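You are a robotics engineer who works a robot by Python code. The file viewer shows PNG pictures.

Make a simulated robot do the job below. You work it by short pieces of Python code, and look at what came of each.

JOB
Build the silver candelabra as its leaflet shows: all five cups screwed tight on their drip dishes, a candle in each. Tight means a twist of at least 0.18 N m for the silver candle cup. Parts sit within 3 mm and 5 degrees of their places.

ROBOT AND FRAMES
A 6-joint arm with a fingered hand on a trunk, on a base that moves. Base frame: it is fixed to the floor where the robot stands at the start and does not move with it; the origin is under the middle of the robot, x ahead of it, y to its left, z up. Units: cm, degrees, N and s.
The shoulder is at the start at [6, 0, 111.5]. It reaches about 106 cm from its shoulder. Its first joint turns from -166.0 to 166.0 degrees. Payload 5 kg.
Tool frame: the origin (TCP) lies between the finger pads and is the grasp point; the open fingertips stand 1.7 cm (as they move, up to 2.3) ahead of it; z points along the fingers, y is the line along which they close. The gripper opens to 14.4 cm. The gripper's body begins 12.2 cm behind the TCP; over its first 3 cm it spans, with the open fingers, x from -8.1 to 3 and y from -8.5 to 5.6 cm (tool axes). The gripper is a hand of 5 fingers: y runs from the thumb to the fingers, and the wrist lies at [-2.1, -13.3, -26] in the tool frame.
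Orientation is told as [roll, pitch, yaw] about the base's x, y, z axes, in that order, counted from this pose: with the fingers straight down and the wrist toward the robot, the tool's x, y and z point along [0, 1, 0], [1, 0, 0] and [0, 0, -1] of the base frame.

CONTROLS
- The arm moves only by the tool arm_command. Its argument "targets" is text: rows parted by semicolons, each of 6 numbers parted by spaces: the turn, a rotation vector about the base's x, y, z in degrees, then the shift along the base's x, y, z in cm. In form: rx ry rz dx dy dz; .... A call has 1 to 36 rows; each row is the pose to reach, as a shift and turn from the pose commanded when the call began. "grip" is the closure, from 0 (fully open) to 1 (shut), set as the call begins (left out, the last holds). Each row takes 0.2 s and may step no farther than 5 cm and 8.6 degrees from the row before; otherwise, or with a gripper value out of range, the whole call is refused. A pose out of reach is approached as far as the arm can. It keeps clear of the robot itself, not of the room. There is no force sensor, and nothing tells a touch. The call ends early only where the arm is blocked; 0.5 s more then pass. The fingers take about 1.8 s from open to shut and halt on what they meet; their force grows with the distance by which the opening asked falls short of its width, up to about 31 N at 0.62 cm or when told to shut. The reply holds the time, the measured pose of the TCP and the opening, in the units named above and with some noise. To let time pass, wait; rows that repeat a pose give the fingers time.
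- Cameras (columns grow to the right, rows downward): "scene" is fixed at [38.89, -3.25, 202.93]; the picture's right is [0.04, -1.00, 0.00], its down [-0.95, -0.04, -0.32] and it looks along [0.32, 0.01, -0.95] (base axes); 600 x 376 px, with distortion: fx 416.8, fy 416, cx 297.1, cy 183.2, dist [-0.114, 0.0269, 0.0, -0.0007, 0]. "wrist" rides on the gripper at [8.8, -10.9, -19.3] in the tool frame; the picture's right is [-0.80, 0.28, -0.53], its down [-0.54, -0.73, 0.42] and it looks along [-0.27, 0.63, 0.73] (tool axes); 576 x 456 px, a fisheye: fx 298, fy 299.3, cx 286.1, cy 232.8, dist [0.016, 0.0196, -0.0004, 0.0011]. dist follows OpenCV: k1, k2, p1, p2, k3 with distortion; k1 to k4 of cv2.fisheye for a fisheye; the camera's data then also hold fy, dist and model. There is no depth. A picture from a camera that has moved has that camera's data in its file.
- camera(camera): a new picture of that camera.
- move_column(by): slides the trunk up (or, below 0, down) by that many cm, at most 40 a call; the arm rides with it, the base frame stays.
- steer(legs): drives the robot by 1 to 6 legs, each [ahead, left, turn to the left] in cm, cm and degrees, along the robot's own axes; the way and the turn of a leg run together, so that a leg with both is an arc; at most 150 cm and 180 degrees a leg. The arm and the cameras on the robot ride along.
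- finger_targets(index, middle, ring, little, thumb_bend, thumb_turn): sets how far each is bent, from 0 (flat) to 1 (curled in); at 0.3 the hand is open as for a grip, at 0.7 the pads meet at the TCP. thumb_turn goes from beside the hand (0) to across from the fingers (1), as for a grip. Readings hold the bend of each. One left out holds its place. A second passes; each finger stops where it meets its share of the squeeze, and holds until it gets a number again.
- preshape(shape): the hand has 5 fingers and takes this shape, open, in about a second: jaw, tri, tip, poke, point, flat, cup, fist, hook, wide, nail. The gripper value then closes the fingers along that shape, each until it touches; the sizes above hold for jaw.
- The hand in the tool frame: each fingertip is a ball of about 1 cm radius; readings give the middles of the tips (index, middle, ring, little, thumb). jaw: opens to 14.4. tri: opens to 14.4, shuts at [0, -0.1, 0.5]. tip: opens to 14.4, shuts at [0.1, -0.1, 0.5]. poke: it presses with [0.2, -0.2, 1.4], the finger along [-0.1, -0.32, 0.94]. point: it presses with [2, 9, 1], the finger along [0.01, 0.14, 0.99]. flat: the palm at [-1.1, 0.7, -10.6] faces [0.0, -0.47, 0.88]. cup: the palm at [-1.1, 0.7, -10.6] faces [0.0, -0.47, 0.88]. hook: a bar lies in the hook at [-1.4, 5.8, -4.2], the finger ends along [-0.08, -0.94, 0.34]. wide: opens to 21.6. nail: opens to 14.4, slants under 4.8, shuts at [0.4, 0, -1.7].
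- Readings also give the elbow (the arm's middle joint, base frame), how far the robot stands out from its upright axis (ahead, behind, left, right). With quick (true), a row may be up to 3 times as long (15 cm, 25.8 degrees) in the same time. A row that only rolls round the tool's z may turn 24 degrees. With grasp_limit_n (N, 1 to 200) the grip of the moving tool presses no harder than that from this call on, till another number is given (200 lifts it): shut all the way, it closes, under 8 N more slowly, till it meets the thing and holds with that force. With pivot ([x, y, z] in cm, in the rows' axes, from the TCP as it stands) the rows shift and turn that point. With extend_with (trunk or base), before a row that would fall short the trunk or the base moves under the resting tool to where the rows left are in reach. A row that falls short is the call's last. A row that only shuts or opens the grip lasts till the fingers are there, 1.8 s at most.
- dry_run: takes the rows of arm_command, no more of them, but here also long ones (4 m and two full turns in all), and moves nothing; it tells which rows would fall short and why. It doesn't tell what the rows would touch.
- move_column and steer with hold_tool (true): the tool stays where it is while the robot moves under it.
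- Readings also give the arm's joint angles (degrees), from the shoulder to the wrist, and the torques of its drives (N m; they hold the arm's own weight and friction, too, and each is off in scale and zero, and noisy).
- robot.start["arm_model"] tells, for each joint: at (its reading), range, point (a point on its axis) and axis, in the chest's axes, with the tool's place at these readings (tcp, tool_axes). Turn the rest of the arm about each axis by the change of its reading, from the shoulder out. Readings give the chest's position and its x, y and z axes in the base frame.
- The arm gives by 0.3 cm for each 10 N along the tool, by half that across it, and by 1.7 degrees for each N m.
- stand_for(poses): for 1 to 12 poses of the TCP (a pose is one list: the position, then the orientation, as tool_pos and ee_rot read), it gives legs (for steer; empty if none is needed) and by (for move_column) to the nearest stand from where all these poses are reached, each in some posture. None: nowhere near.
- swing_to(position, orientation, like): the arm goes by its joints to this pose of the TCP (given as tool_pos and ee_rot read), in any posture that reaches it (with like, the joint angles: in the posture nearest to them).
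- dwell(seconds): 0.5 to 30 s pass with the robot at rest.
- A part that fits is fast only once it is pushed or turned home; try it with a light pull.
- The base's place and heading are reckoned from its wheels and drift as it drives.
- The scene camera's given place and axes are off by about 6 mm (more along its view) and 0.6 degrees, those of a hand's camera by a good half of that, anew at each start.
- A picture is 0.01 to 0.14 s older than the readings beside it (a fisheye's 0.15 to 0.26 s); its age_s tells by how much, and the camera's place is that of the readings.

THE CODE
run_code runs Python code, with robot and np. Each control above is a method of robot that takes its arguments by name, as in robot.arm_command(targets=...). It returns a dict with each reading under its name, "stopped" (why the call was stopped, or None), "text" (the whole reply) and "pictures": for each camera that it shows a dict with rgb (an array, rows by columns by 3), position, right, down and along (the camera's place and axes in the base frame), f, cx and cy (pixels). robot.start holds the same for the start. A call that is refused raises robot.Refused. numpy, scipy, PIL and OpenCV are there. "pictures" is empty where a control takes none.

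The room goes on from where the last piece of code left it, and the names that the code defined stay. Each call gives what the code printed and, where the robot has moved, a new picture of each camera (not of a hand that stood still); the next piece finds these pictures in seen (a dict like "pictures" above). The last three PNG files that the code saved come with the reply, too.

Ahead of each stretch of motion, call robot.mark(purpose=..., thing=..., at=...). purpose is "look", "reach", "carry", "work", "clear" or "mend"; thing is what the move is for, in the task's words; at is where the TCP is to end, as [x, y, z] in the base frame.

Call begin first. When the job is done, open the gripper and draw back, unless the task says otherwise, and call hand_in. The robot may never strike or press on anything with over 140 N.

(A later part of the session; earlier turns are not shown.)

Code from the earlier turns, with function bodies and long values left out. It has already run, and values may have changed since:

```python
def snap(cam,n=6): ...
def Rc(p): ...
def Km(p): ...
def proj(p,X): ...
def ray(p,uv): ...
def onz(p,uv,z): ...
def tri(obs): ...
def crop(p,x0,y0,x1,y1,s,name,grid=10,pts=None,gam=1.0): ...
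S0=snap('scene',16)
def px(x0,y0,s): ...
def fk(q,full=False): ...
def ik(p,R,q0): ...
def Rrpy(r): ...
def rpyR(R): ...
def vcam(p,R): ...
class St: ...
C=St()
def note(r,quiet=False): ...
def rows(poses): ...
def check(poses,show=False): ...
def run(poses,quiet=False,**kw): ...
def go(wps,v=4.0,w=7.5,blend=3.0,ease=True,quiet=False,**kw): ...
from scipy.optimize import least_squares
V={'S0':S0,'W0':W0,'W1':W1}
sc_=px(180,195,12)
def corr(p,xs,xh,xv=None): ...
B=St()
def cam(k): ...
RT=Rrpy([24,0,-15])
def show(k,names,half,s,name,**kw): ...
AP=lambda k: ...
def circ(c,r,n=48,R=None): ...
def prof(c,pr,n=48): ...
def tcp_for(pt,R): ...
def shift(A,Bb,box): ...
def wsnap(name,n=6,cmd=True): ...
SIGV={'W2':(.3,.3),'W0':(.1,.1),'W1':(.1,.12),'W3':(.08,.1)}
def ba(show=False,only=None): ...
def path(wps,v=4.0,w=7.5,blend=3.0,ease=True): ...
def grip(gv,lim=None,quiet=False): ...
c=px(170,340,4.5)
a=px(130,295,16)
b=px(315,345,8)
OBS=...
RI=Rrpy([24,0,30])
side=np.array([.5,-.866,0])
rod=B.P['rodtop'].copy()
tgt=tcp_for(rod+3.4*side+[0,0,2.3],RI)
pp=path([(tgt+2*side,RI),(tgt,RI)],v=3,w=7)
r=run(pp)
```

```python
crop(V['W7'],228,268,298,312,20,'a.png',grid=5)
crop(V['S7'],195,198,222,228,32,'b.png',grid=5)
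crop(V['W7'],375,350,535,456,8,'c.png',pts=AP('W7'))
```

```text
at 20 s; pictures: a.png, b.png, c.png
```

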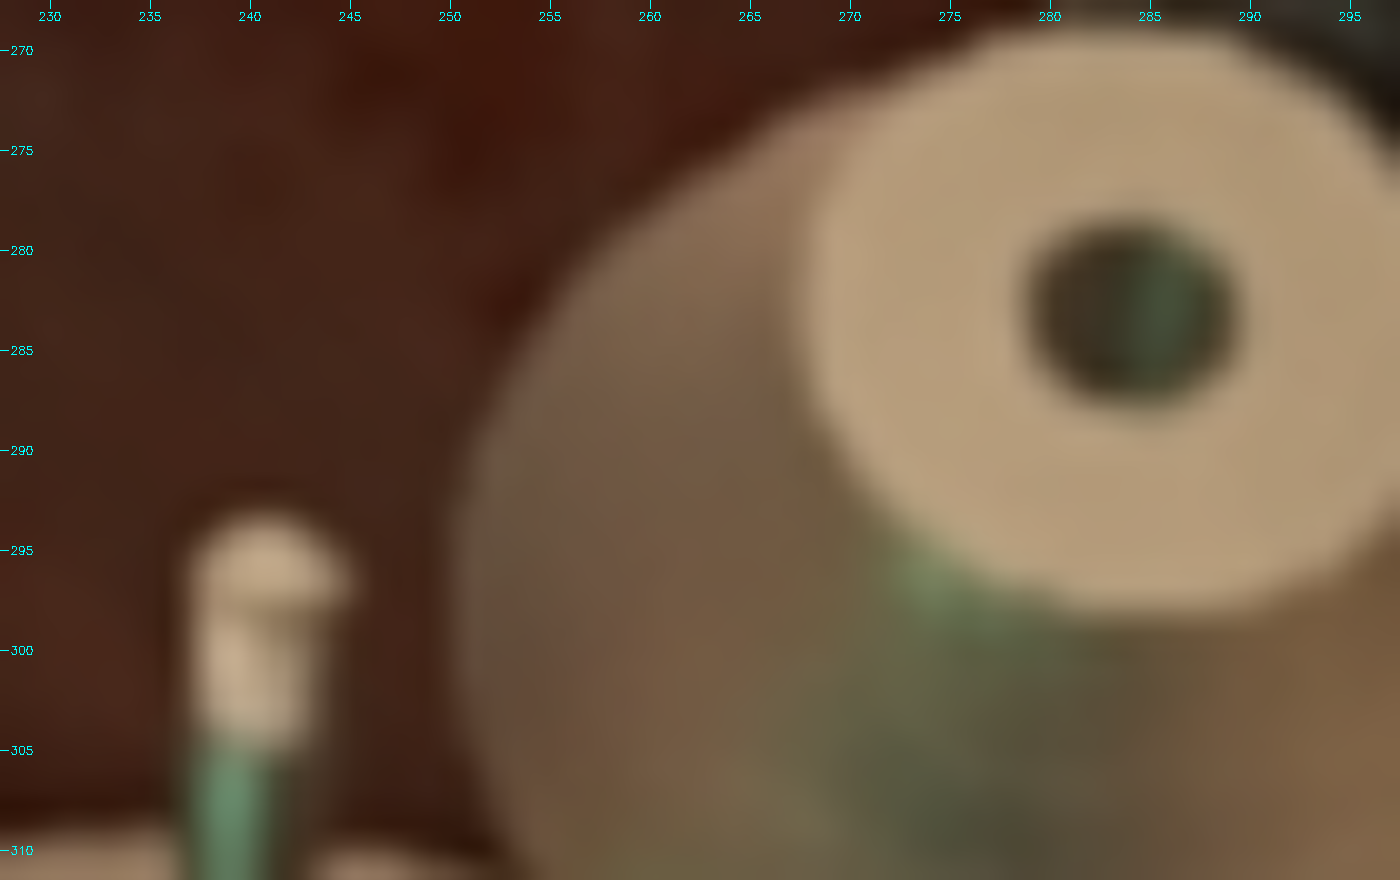

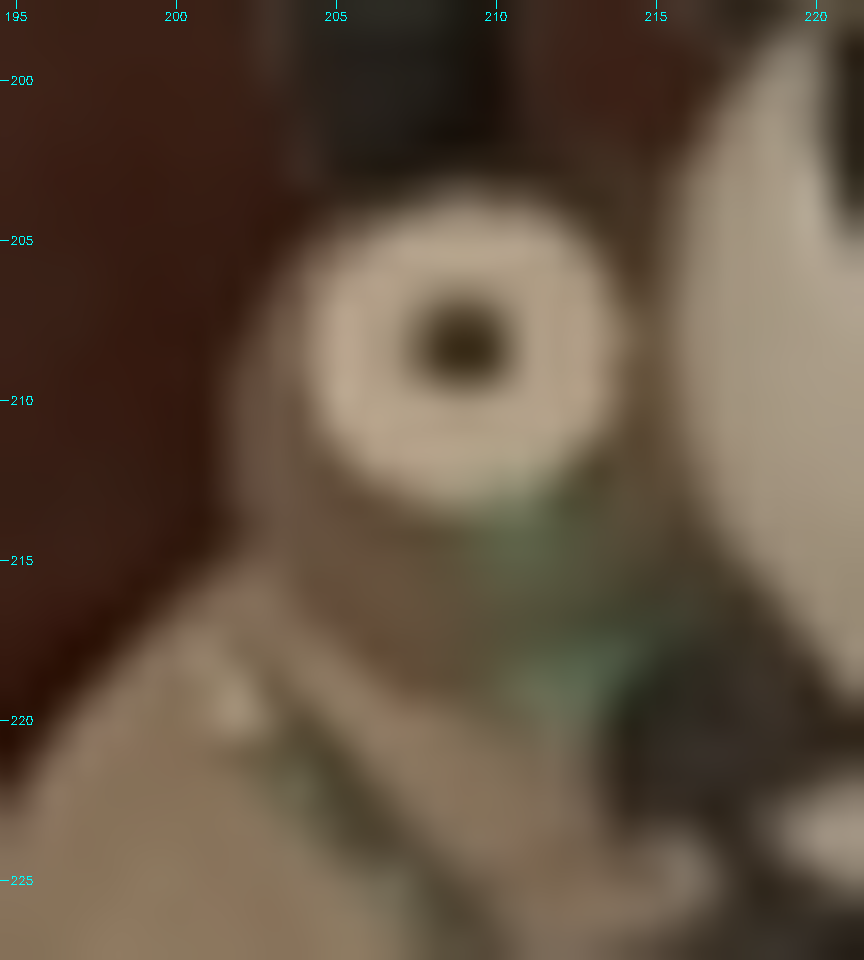

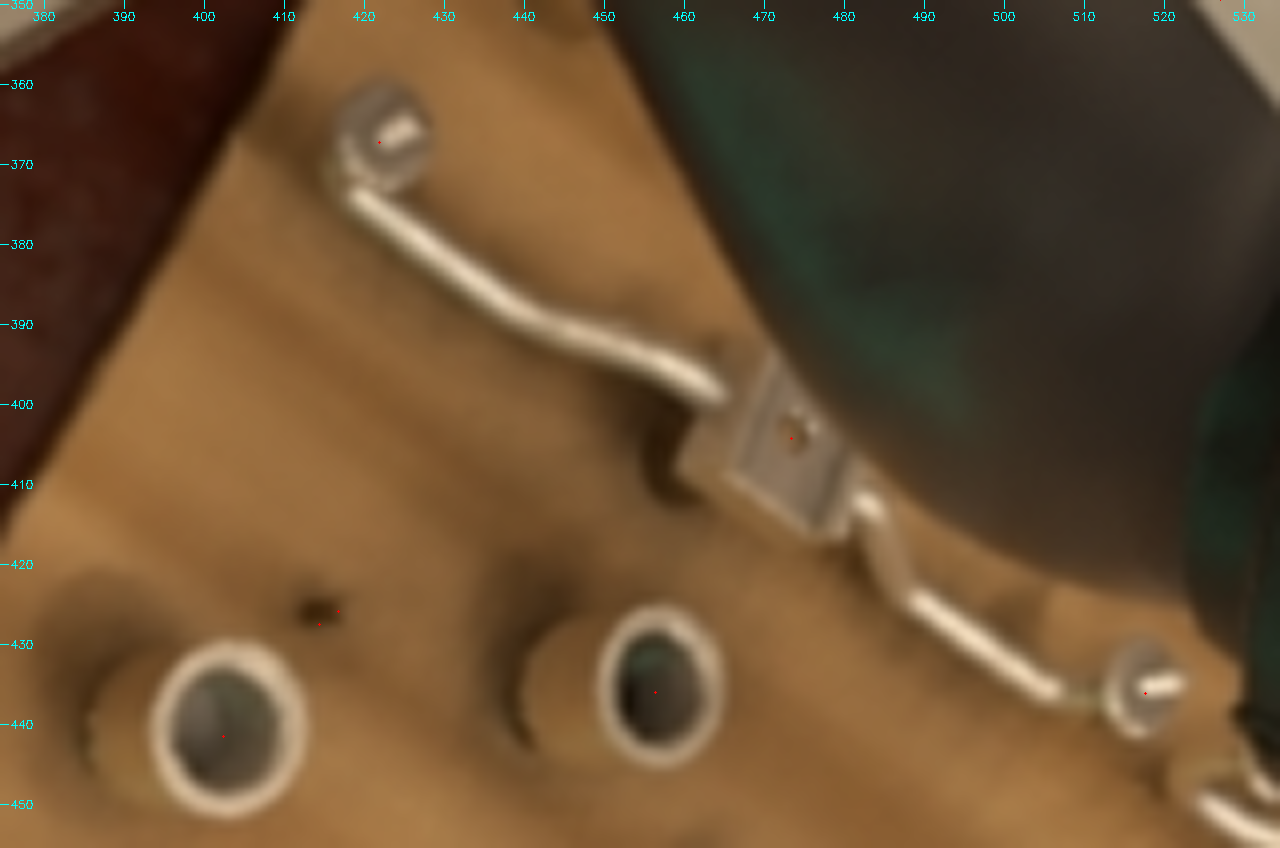

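```python
from scipy.ndimage import map_coordinates, gaussian_filter1d
from scipy.sparse import lil_matrix
HOBS=[]   # (name, wrist view that carries it, view that sees it, uv, sigma)
EXTRA=[]  # f(P,H,cams)->residuals
B.H={}
def hw(c,h): return c['position']+Rc(c)@h
def Rc(p):
    if '_R' in p and p['_R'][1] is p['right']: return p['_R'][0]
    R=np.array([p['right'],p['down'],p['along']]).T
    u,s,v=np.linalg.svd(R); R=u@v; p['_R']=(R,p['right']); return R
def ba(show=False,only=None,q=None):
    names=sorted({o[1] for o in OBS}); names=[n for n in names if sum(o[1]==n for o in OBS)>1]
    hn=sorted({o[0] for o in HOBS})
    wv=[k for k in V if V[k]['model']=='fisheye' and (any(o[0]==k for o in OBS) or any(o[1]==k for o in HOBS))]
    X0=[B.P[n] if n in B.P else tri([(V[o[0]],o[2]) for o in OBS if o[1]==n])[0] for n in names]
    H0=[B.H.get(n,np.array([0,4,22.])) for n in hn]
    ix={n:i for i,n in enumerate(names)}
    by={k:[o for o in OBS if o[0]==k and o[1] in ix] for k in V}
    by={k:([ix[o[1]] for o in os],np.array([o[2] for o in os]),np.array([o[3] for o in os])[:,None]) for k,os in by.items() if os}
    sv=np.array([[SIGV.get(k,(.07,.08))[0]]*3+[SIGV.get(k,(.07,.08))[1]]*3 for k in wv])
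    n0=12+6*len(wv); n1=n0+3*len(names)
    used=set(by)|set(wv)|{o[2] for o in HOBS}
    cache={}
    def unpack(x):
        xs=x[:6];xh=x[6:12];xv=x[12:n0].reshape(-1,6);P=x[n0:n1].reshape(-1,3);H=dict(zip(hn,x[n1:].reshape(-1,3)))
        cams={}
        for k in used:
            v=xv[wv.index(k)] if k in wv else None
            key=(k,)+(tuple(xh)+tuple(v) if k in wv else tuple(xs))
            if key not in cache: cache[key]=corr(V[k],xs,xh,v)
            cams[k]=cache[key]
        return xs,xh,xv,P,H,cams
    def f(x):
        xs,xh,xv,P,H,cams=unpack(x)
        r=[xs/np.array([.4,.4,.7,.4,.4,.4]),xh/np.array([.25,.25,.35,.25,.25,.25]),(xv/sv).ravel()]
        for k,(ii,uv,sg) in by.items(): r.append(((proj(cams[k],P[ii])-uv)/sg).ravel())
        for n,k,k2,uv,sg in HOBS: r.append((proj(cams[k2],hw(cams[k],H[n]))[0]-uv)/sg)
        Pd=dict(zip(names,P))
        for e in EXTRA: r.append(np.atleast_1d(e(Pd,H,cams)))
        return np.concatenate(r)
    x0=np.r_[B.xs,B.xh,np.ravel([B.xv.get(k,np.zeros(6)) for k in wv]),np.ravel(X0),np.ravel(H0)]
    s=least_squares(f,x0,loss='soft_l1',f_scale=2,max_nfev=15); x=s.x
    B.xs,B.xh,xv,P,B.H,cams=unpack(x); B.xv=dict(zip(wv,xv)); B.P=dict(zip(names,P))
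    cov=np.linalg.inv(s.jac.T@s.jac); sd=np.sqrt(np.diag(cov)); B.sd={n:sd[n0+3*i:][:3] for n,i in ix.items()}
    print('xs',B.xs.round(2),'xh',B.xh.round(2),'sd',sd[6:12].round(2),'rms',np.sqrt(np.mean(s.fun**2)).round(2))
    for o in OBS:
        if o[1] in ix:
            e=proj(cam(o[0]),B.P[o[1]])[0]-o[2]
            if np.linalg.norm(e)>2.5*o[3]: print('  out',o[0],o[1],e.round(1))
    for n in (names if show else (only or [])): print(n,B.P[n].round(2),B.sd[n].round(2))
    if q is not None:
        def g(x):
            xs,xh,xv,P,H,cams=unpack(x); return q(dict(zip(names,P)),H,cams)
        g0=g(x); J=np.array([(g(x+1e-4*e)-g0)/1e-4 for e in np.eye(len(x))]).T
        print('query',g0.round(3),'sd',np.sqrt(np.diag(J@cov@J.T)).round(3)); return g0
a=px(228,268,20); b=px(195,198,32); c=px(375,350,8); d=px(205,255,9)
OBS[:]=[o for o in OBS if o[1]!='vase3']
OBS+=[('W7','rodtop',a(266,570),.3),('W7','rodbot',d(297,874),.5),('W7','c1',c(229,729),.4),('W7','c2',c(660,686),.4),('W7','L_l',c(383,137),.5),('W7','L_c',c(797,432),.5),('W7','L_r',c(1143,688),.5)]
HOBS+=[('vase','W7','W7',a(1133,315),.2),('vase','W7','S7',b(462,346),.2)]
EXTRA+=[lambda P,H,c:(P['rodtop'][:2]-P['rodbot'][:2])/.06, lambda P,H,c:(hw(c['W5'],H['vase'])[2]-P['vase2'][2])/.05, lambda P,H,c:(P['vase'][2]-P['vase2'][2])/.02,
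 lambda P,H,c:(np.array([P[k][2] for k in['c2','c3','c4','c5']])-P['c1'][2])/.1, lambda P,H,c:(np.array([P[k][2] for k in['bFR','bBL','bBR']])-P['bFL'][2])/.1, lambda P,H,c:(np.array([P[k][2] for k in['d2','d3','d4','d5']])-P['d1'][2])/.08]
dv=ba(only=['rodtop','rodbot','vase2','c1','bFL'],q=lambda P,H,c:P['rodtop']-hw(c['W7'],H['vase']))
print(B.xv['W7'].round(2), V['W7']['tR'].T@(hw(cam('W7'),B.H['vase'])-V['W7']['tp']))
```

```text
xs [ 0.2   0.05  0.29 -0.18  0.1  -0.57] xh [-0.09 -0.02  0.14  0.13  0.05  0.13] sd [0.13 0.13 0.18 0.11 0.1  0.1 ] rms 0.34
rodtop [62.91 22.36 96.94] [0.12 0.14 0.26]
rodbot [62.93 22.34 78.46] [0.13 0.15 0.35]
vase2 [68.47 -9.02 80.81] [0.13 0.13 0.26]
c1 [70.33 -3.43 80.32] [0.13 0.13 0.24]
bFL [55.34 -0.95 76.55] [0.13 0.13 0.25]
query [-1.533  2.861 -4.866] sd [0.091 0.079 0.215]
[-0.04  0.01 -0.01 -0.    0.01  0.04] [ 1.29601583 -0.01470819 -1.76493885]
at 20 s; pictures: none, as the robot has not moved
```

```python
p_al=C.p+[dv[0],dv[1],0]
r=go([(p_al,RI),(p_al+[0,0,-1.1],RI)],v=[2,0.5],blend=0)
wsnap('W8'); V['S8']=snap('scene',6)
print('vase shift',shift(V['W7'],V['W8'],(270,270,298,296)),r['fingertips'])
crop(V['W8'],205,255,335,400,8,'a.png',pts=AP('W8'))
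crop(V['S8'],180,195,222,235,22,'b.png',grid=5,pts=proj(cam('S8'),[B.P['rodtop']+[0,0,z] for z in (0,1,2,3,3.77)]))
```

```text
t 22.2 pos [63.11, 21.93, 98.61] rot [24.0, -0.1, 29.7] dp [ 0.03 -0.04 -0.05] dr [ 0.  -0.1 -0.3] open 4.05 stop None 
  q [-4.8, 21.5, 0.0, 105.2, 45.9, 47.0, -71.1] tq [1.07, -26.57, 0.09, -14.64, 1.82, 0.79, -0.01] chest 111.59
vase shift [-0.42 -0.65] [[0.03, 3.02, 0.48], [-1.17, -0.35, -8.3], [-3.67, -0.61, -9.37], [-5.19, -0.78, -9.99], [0.06, -3.21, 0.39]]
at 22 s; pictures: scene, wrist, a.png, b.png
```

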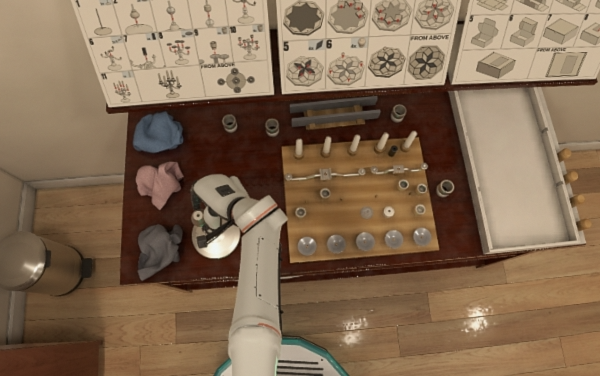

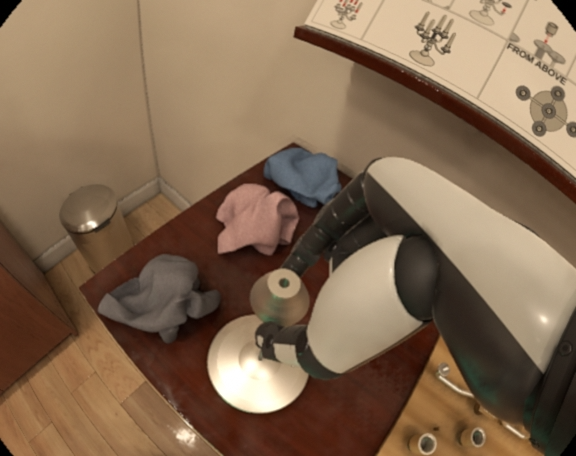

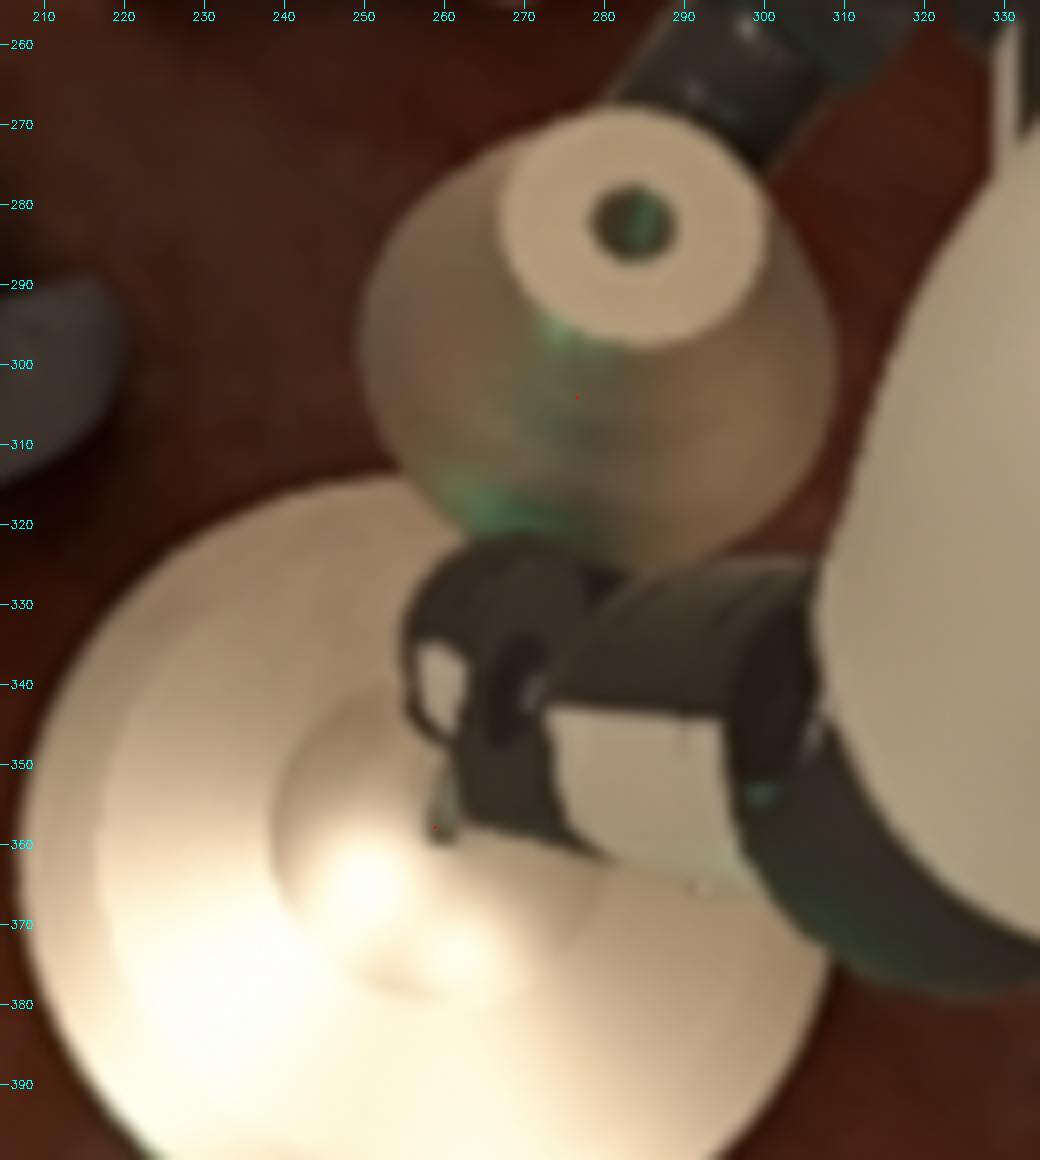

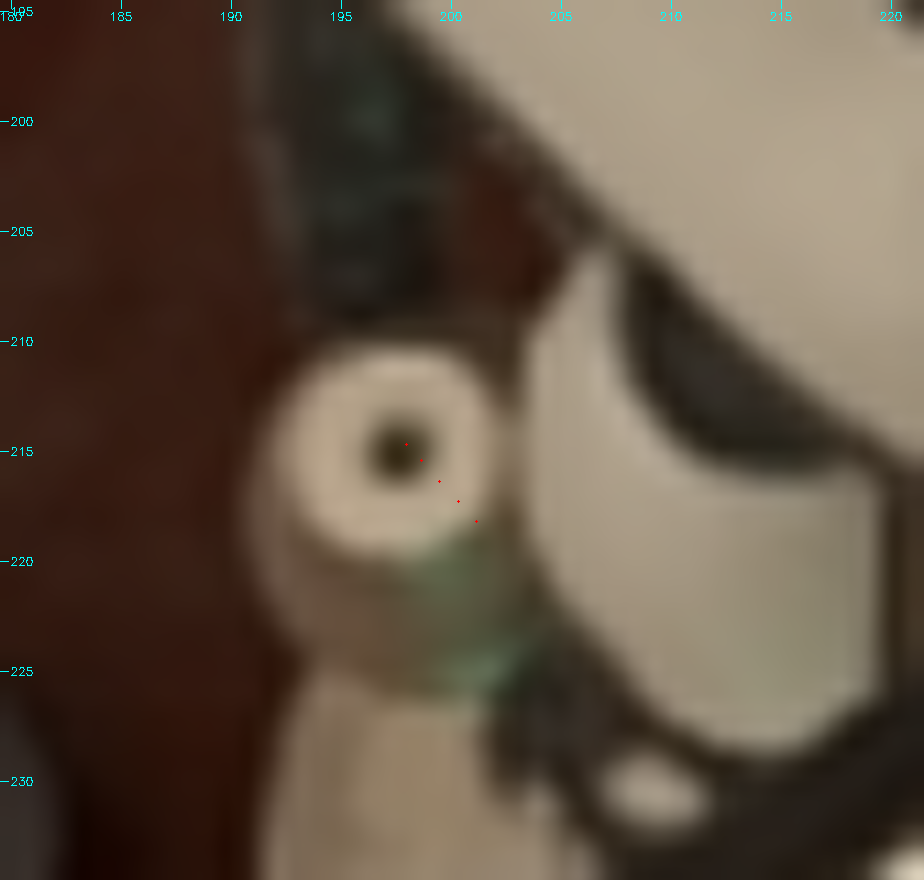

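```python
r=go([(C.p+[0,0,-1.0],RI)],v=0.5)
wsnap('W9'); V['S9']=snap('scene',6)
print('vase shift',shift(V['W7'],V['W9'],(270,270,298,296)),r['fingertips'], 'foot',shift(S0,V['S9'],(188,238,212,260)))
crop(V['W9'],205,255,335,400,8,'a.png',pts=AP('W9'))
```

```text
t 23.7 pos [63.08, 21.84, 97.46] rot [24.0, -0.1, 29.7] dp [ 0.   -0.13 -0.2 ] dr [ 0.  -0.1 -0.3] open 3.98 stop None 
  q [-4.8, 22.4, 0.0, 105.6, 47.5, 46.2, -72.6] tq [0.91, -27.9, -0.3, -13.89, 1.94, 0.7, 0.03] chest 111.59
vase shift [0.1  0.03] [[0.03, 3.02, 0.48], [-1.17, -0.35, -8.3], [-3.67, -0.61, -9.37], [-5.19, -0.78, -9.99], [-0.07, -3.25, 0.41]] foot [1.02 2.87]
at 24 s; pictures: scene, wrist, a.png
```

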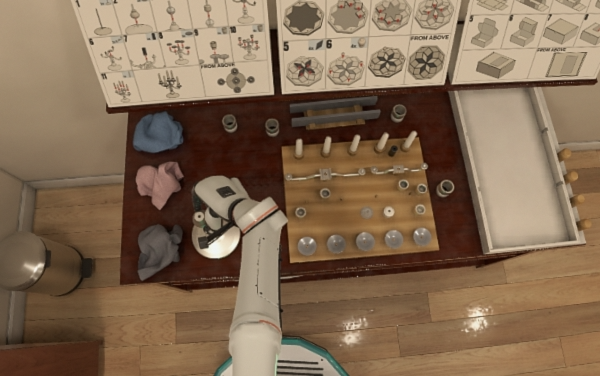

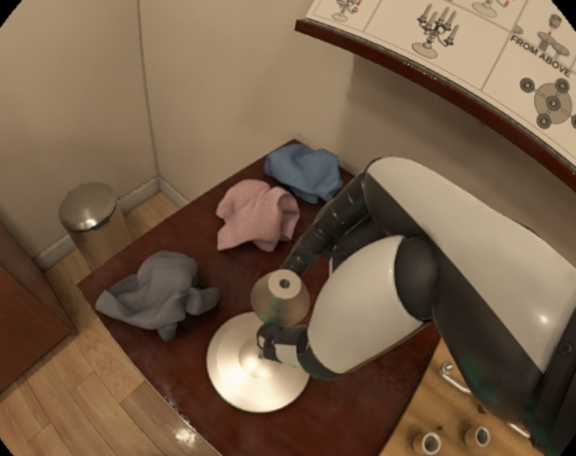

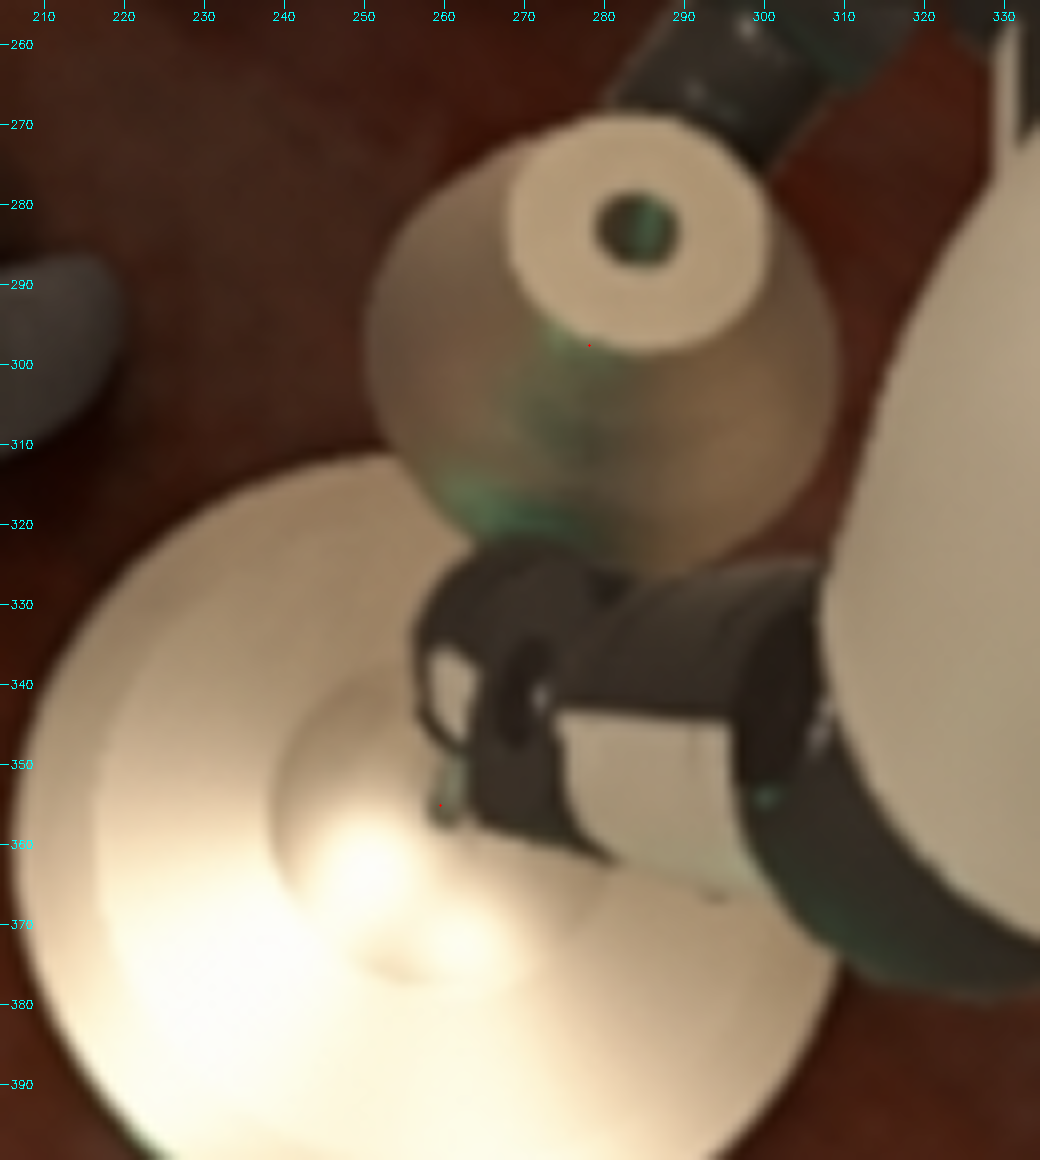

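```python
robot.mark(purpose='carry',thing='silver vase-shaped stem part',at=(C.p+[0,0,-16.8]).tolist())
r=go([(C.p+[0,0,-4],RI),(C.p+[0,0,-16.8],RI)],v=[1.2,1.8],blend=0)
wsnap('W10'); V['S10']=snap('scene',6)
print('vase shift',shift(V['W7'],V['W10'],(270,270,298,296)),r['fingertips'])
crop(V['W10'],160,150,370,410,5,'a.png',pts=AP('W10'))
crop(V['S10'],180,195,260,270,12,'b.png',pts=proj(cam('S10'),circ([62.92,22.35,75.9],7.5)))
```

```text
t 26.8 pos [63.07, 21.94, 80.9] rot [24.0, -0.1, 29.8] dp [-0.01 -0.03  0.04] dr [ 0.  -0.1 -0.2] open 3.98 stop None 
  q [-4.7, 40.5, 0.0, 106.0, 73.4, 39.1, -100.2] tq [0.48, -29.51, 0.59, -10.36, 1.33, 1.78, 0.04] chest 111.45
vase shift [ 0.71 -0.05] [[0.03, 3.02, 0.48], [-1.17, -0.35, -8.3], [-3.67, -0.61, -9.37], [-5.19, -0.78, -9.99], [-0.01, -3.25, 0.41]]
at 27 s; pictures: scene, wrist, a.png, b.png
```

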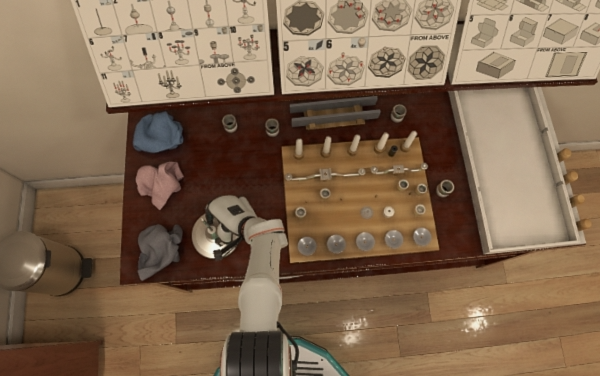

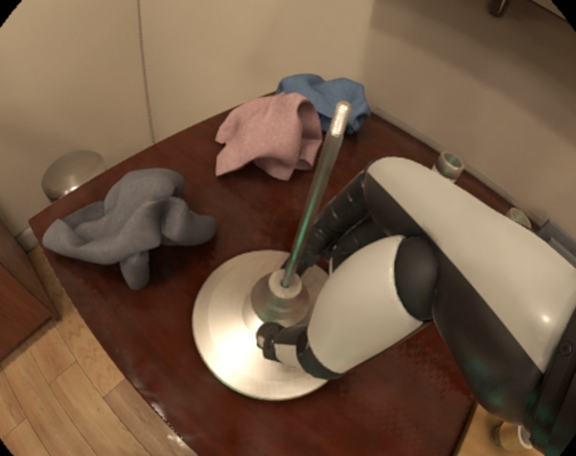

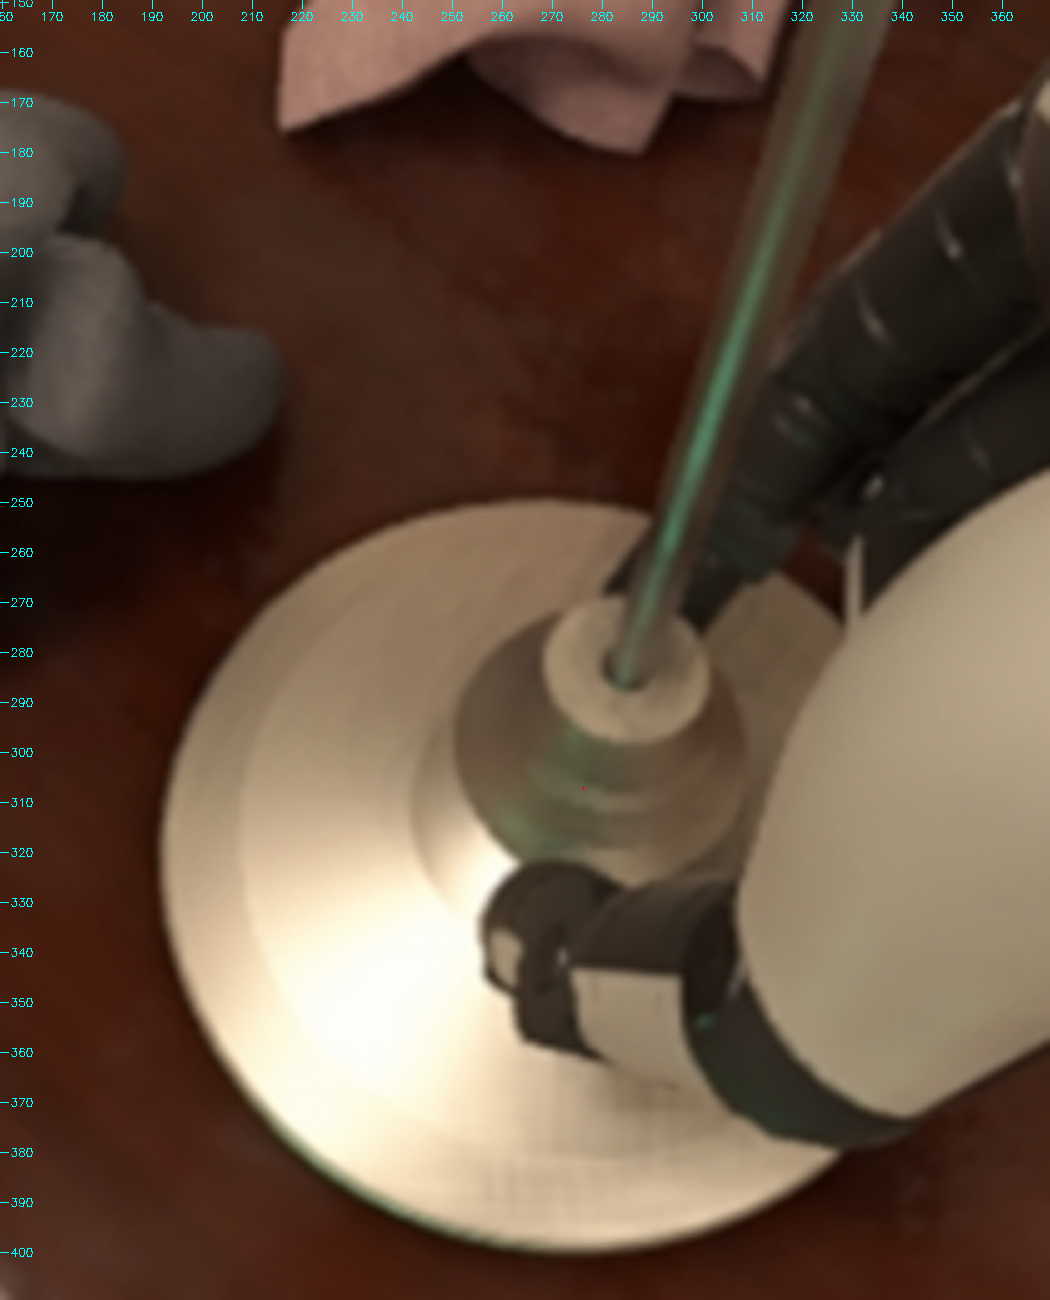

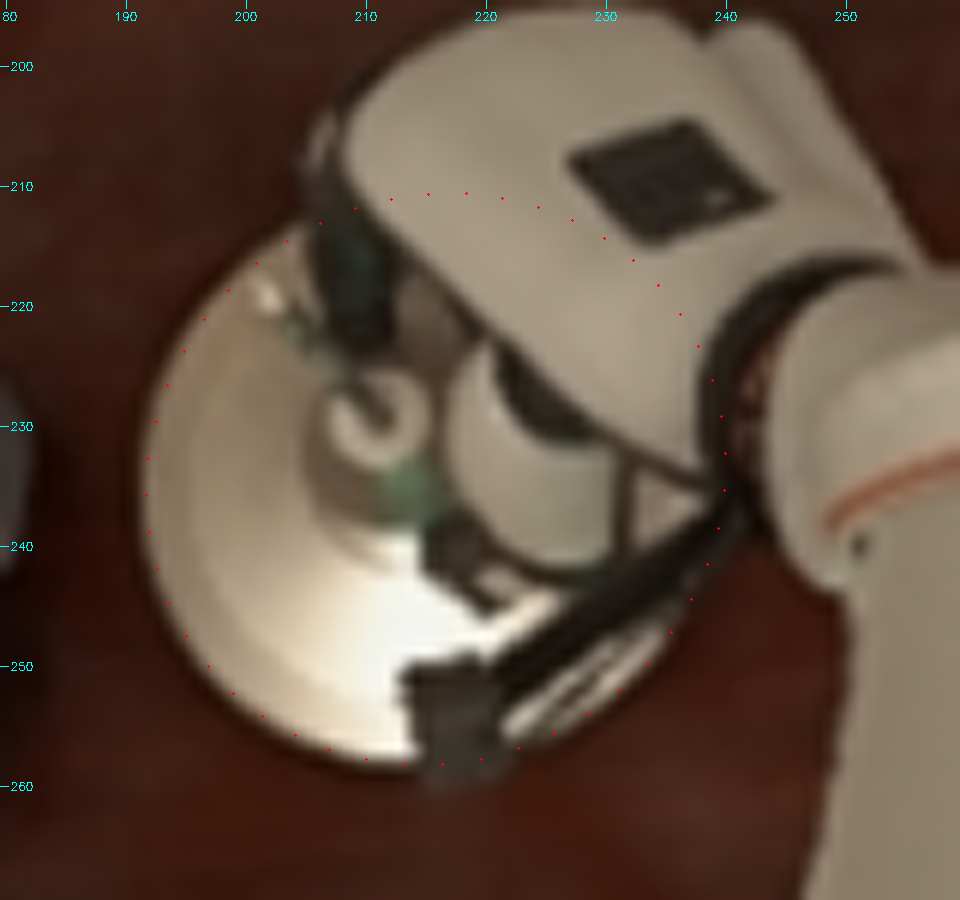

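```python
crop(V['W10'],320,92,365,145,18,'a.png',pts=AP('W10'),grid=5)
r=go([(C.p+[0,0,-0.2],RI)],v=0.5,ease=False)
robot.mark(purpose='clear',thing='silver vase-shaped stem part',at=(C.p+8*side+[0,0,8]).tolist())
r=grip(0.52)
wsnap('W11')
print('vase shift',shift(V['W10'],V['W11'],(268,275,302,299)),'rodtop',shift(V['W10'],V['W11'],(328,95,358,140)))
crop(V['W11'],235,255,335,345,9,'b.png',pts=AP('W11'))
```

```text
t 27.3 pos [63.09, 21.93, 80.62] rot [24.0, -0.1, 29.8] dp [ 0.01 -0.04 -0.04] dr [ 0.  -0.1 -0.2] open 4.03 stop None 
  q [-4.8, 40.7, 0.0, 106.0, 73.6, 39.0, -100.4] tq [-0.08, -30.3, -0.1, -11.62, 1.45, 2.15, -0.03] chest 111.45
t 29.1 pos [63.16, 21.9, 80.58] rot [24.0, -0.1, 29.7] dp [ 0.08 -0.07 -0.08] dr [ 0.  -0.1 -0.3] open 6.73 stop None 
  q [-4.8, 40.8, 0.0, 106.0, 73.8, 39.0, -100.6] tq [0.52, -29.64, 0.17, -9.98, 1.25, 1.61, -0.05] chest 111.45
vase shift [-0.19  0.92] rodtop [ 1.72 -6.65]
at 29 s; pictures: scene, wrist, a.png, b.png
```

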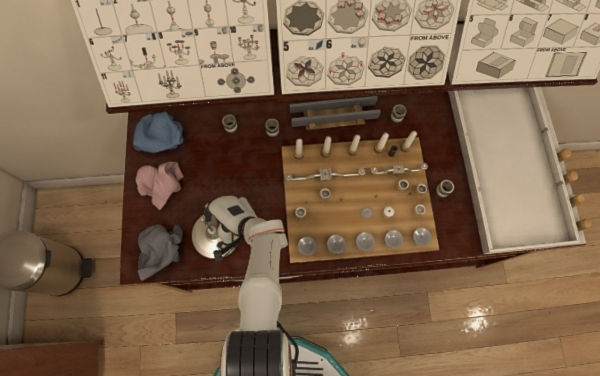

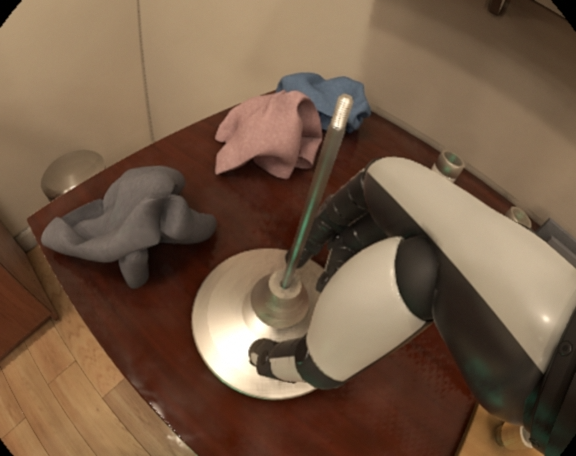

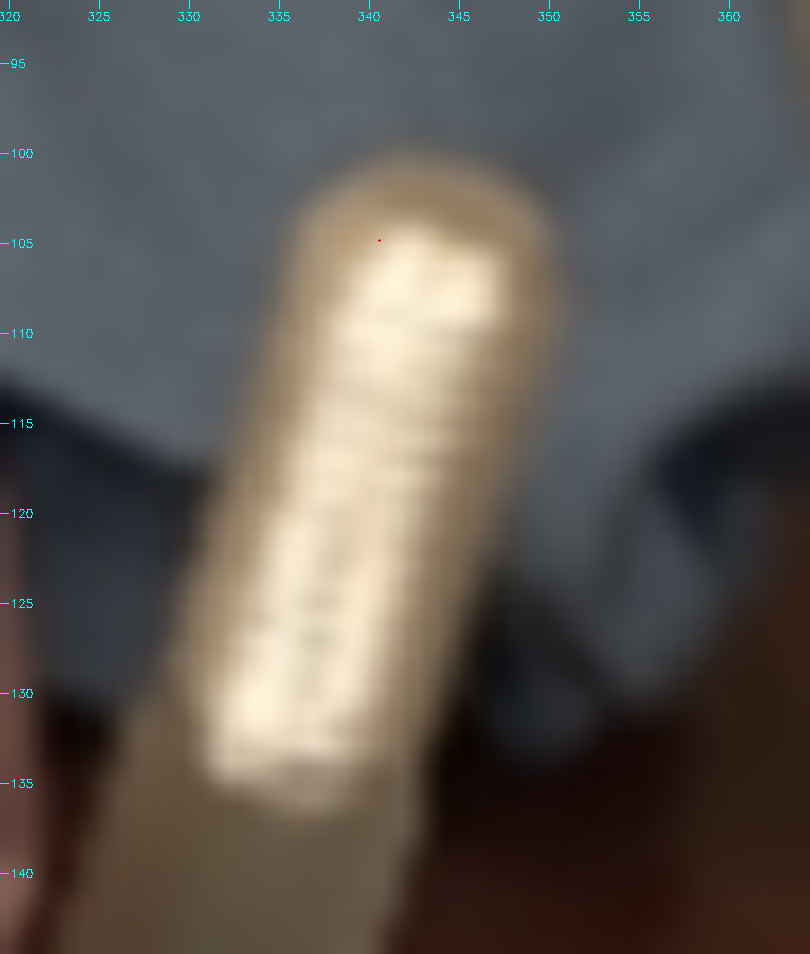

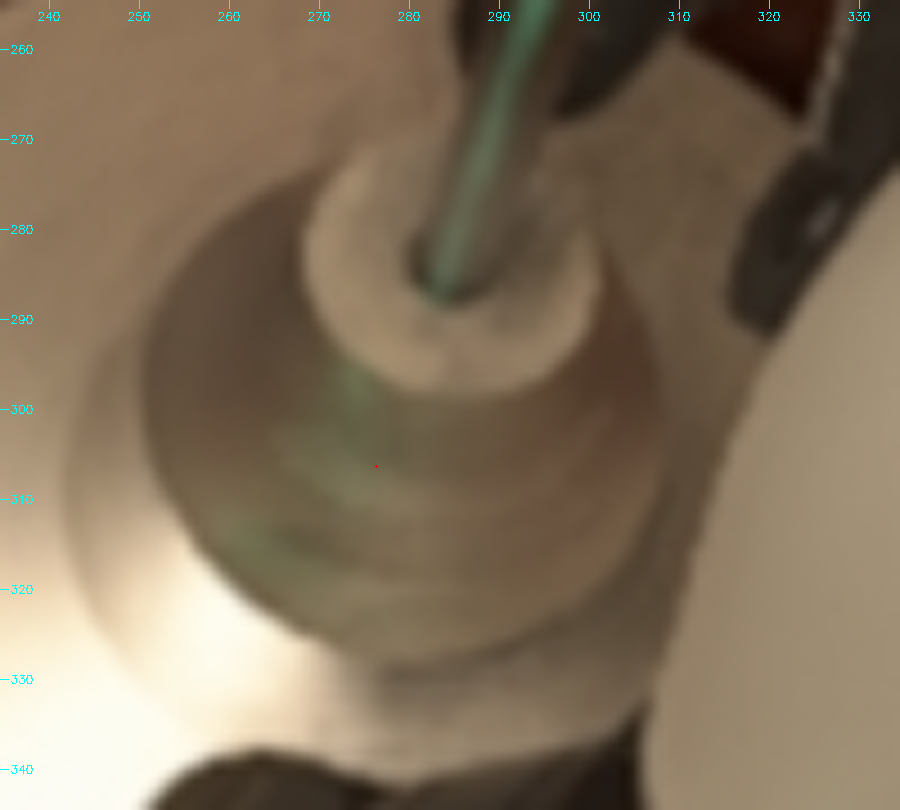

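```python
a=px(320,92,18)
OBS+=[('W10','rodtop',a(425,205),.8)]
HOBS+=[('vase','W10','W10',(284.15+.71,283.25-.05),.5)]
EXTRA+=[lambda P,H,c:(hw(c['W10'],H['vase'])[:2]-P['rodbot'][:2])/.06]
ba(only=['rodtop','rodbot','ball','white'])
g=tcp_for(B.P['ball'],RI)
r=None
pp=path([(C.p+6*side+[0,0,5],RI),((69,0,90),RI),(g+[0,1.5,8.5],RI),(g+[0,0,6.5],RI)],v=4.2,blend=3); check(pp,True)
robot.mark(purpose='reach',thing='glass ball',at=g.tolist())
r=run(pp,grip=0.57)
wsnap('W12')
crop(V['W12'],215,255,345,385,9,'a.png',pts=AP('W12'))
```

```text
xs [ 0.21  0.02  0.33 -0.19  0.1  -0.56] xh [-0.09 -0.04  0.18  0.12  0.05  0.13] sd [0.12 0.13 0.17 0.1  0.1  0.1 ] rms 0.34
rodtop [62.9  22.31 97.04] [0.11 0.12 0.22]
rodbot [62.92 22.31 78.57] [0.11 0.13 0.29]
ball [ 71.71 -23.77  78.29] [0.4  0.23 0.59]
white [ 72.23 -30.47  79.68] [0.21 0.15 0.33]
check: rows 17 max step 8.9 end [ 34.  68.   0.  45.  19.  89. -98.] min|J6| 40.0 ok
t 33.3 pos [71.89, -23.96, 85.26] rot [24.1, -0.2, 29.7] dp [ 0.08 -0.02  0.03] dr [ 0.2 -0.1 -0.3] open 6.21 stop None 
  q [34.5, 67.7, 0.0, 46.3, 19.1, 88.7, -98.3] tq [0.54, -38.9, 0.35, -13.35, 2.45, 1.53, -0.01] chest 111.47
at 33 s; pictures: scene, wrist, a.png
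```

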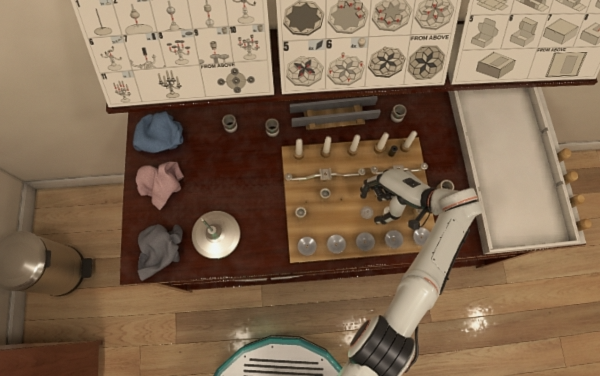

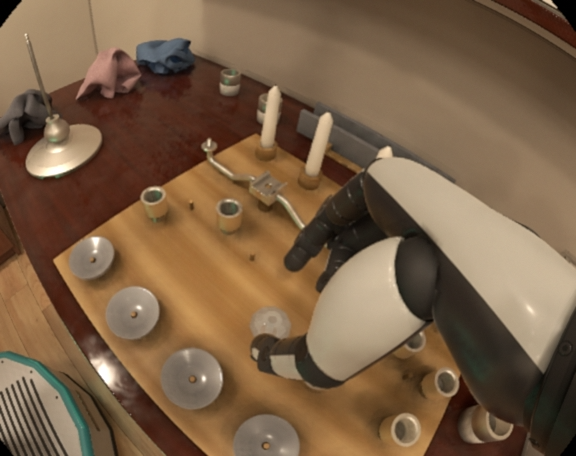

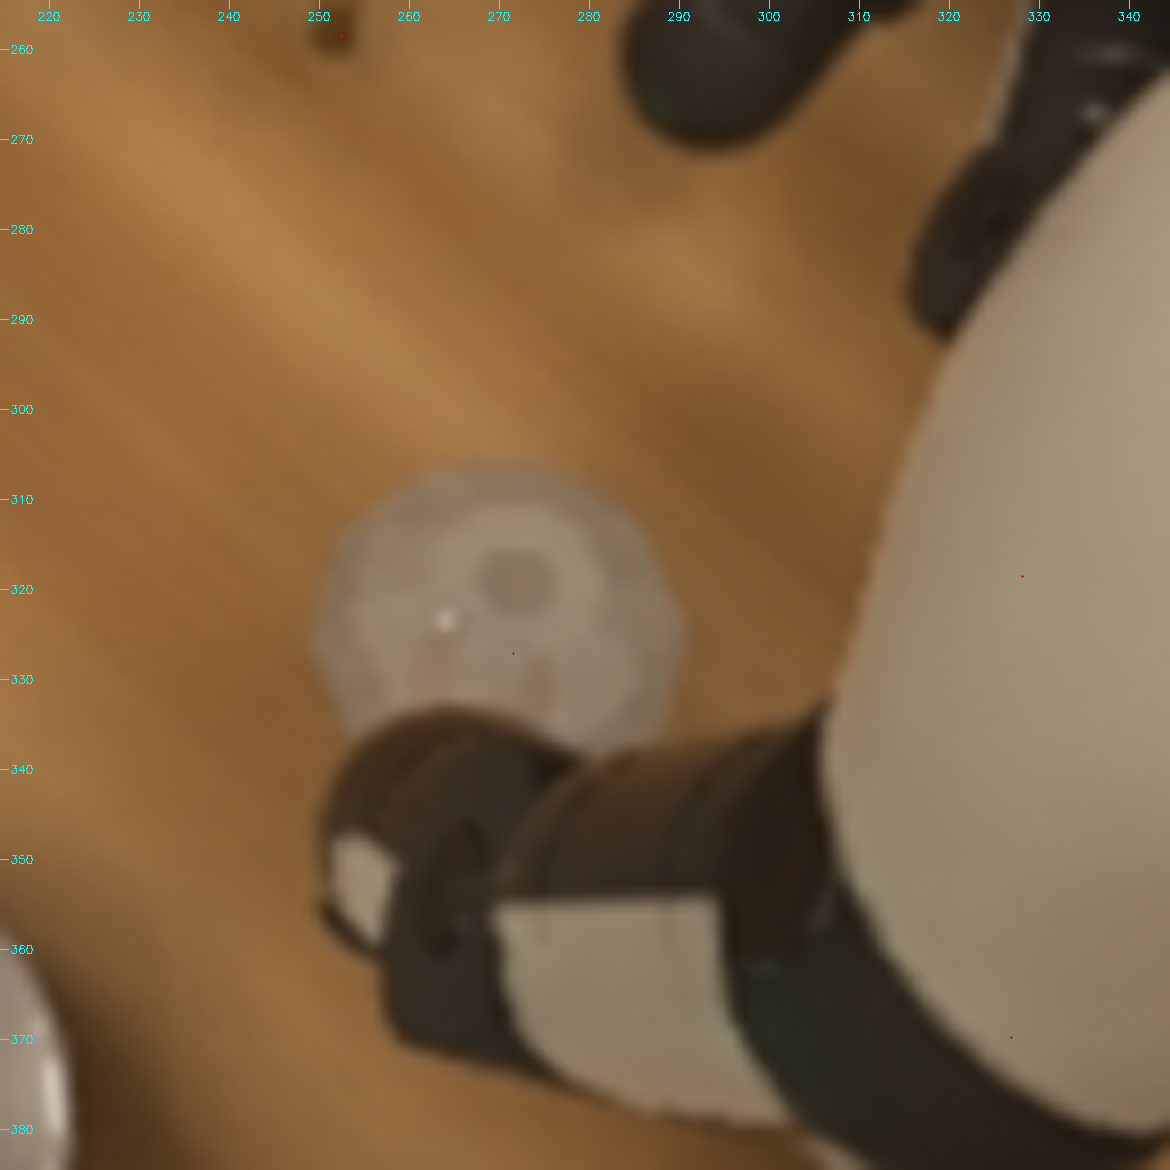

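```python
def edgefit(k,c,r,pol=0,search=2.5,n=48,mask=None,Rm=None,chan=None,fixs=False):
    # subpixel fit of a projected circle: returns image of the centre, scale, rms, inliers
    cm=cam(k) if isinstance(k,str) else k; img=(V[k] if isinstance(k,str) else k)['rgbf']
    g=img.mean(2) if chan is None else img@np.array(chan,float)
    pts=proj(cm,circ(c,r,n,Rm)); c0=proj(cm,c)[0]
    t=np.roll(pts,-1,0)-np.roll(pts,1,0); nr=np.c_[t[:,1],-t[:,0]]; nr/=np.linalg.norm(nr,axis=1)[:,None]; nr*=np.sign(((pts-c0)*nr).sum(1))[:,None]
    x=np.zeros(3)
    for it in range(4):
        cur=c0+x[:2]+(pts-c0)*(1+x[2]); sr=search if it==0 else min(search,1.6); s=np.arange(-sr,sr+.01,.1)
        Q=cur[:,None,:]+s[None,:,None]*nr[:,None,:]
        pr=map_coordinates(g,[Q[...,1],Q[...,0]],order=3,mode='nearest'); d=gaussian_filter1d(pr,3,axis=1,order=1,mode='nearest')*10
        d=np.abs(d) if pol==0 else d*pol
        i=d.argmax(1); w=np.clip(d.max(1),0,15)/15*((i>0)&(i<len(s)-1)); o=s[i]
        if mask is not None: w=w*mask(cur)
        A=np.c_[nr,((pts-c0)*nr).sum(1)]
        if fixs: A[:,2]=0
        ww=w.copy()
        for j in range(8):
            dx=np.linalg.lstsq(A*ww[:,None],o*ww,rcond=None)[0]; e=o-A@dx; ww=w/np.sqrt(1+(e/.3)**2)
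        x+=dx
    return c0+x[:2],1+x[2],np.sqrt(np.average(e**2,weights=ww**2+1e-9)),int((ww>.3).sum())
for n,r_,pol in [('c1',1.6,0),('c2',1.6,0),('c5',1.6,0),('c4',1.6,0),('d1',.35,1),('d2',.35,1),('d3',.35,1),('d4',.35,1)]:
    u=edgefit('W12',B.P[n],r_,pol); print(n,proj(cam('W12'),B.P[n])[0].round(1),u[0].round(1),np.round(u[1:],2))
crop(V['W12'],60,130,300,410,5,'a.png',pts=AP('W12'))
crop(V['W12'],225,330,530,456,5,'b.png',pts=AP('W12'))
crop(S0,355,200,400,225,25,'c.png',grid=5,pts=AP('S0'))
```

```text
c1 [153.9 197.1] [152.6 194.8] [ 0.98  0.15 48.  ]
c2 [230.1 209.3] [230.3 209. ] [ 0.78  0.36 36.  ]
c5 [407.5 430.5] [405.8 429.2] [ 0.98  0.08 48.  ]
c4 [447.3 382.6] [446.8 381.4] [ 0.99  0.16 42.  ]
d1 [ 93.2 261.5] [ 93.8 260.5] [ 0.55  0.25 46.  ]
d2 [134.5 316.2] [133.5 314.2] [ 1.08  0.06 41.  ]
d3 [194. 381.] [192.1 378.7] [ 1.12  0.1  46.  ]
d4 [267.9 447.2] [265.6 445.4] [ 1.11  0.1  39.  ]
at 33 s; pictures: a.png, b.png, c.png
```

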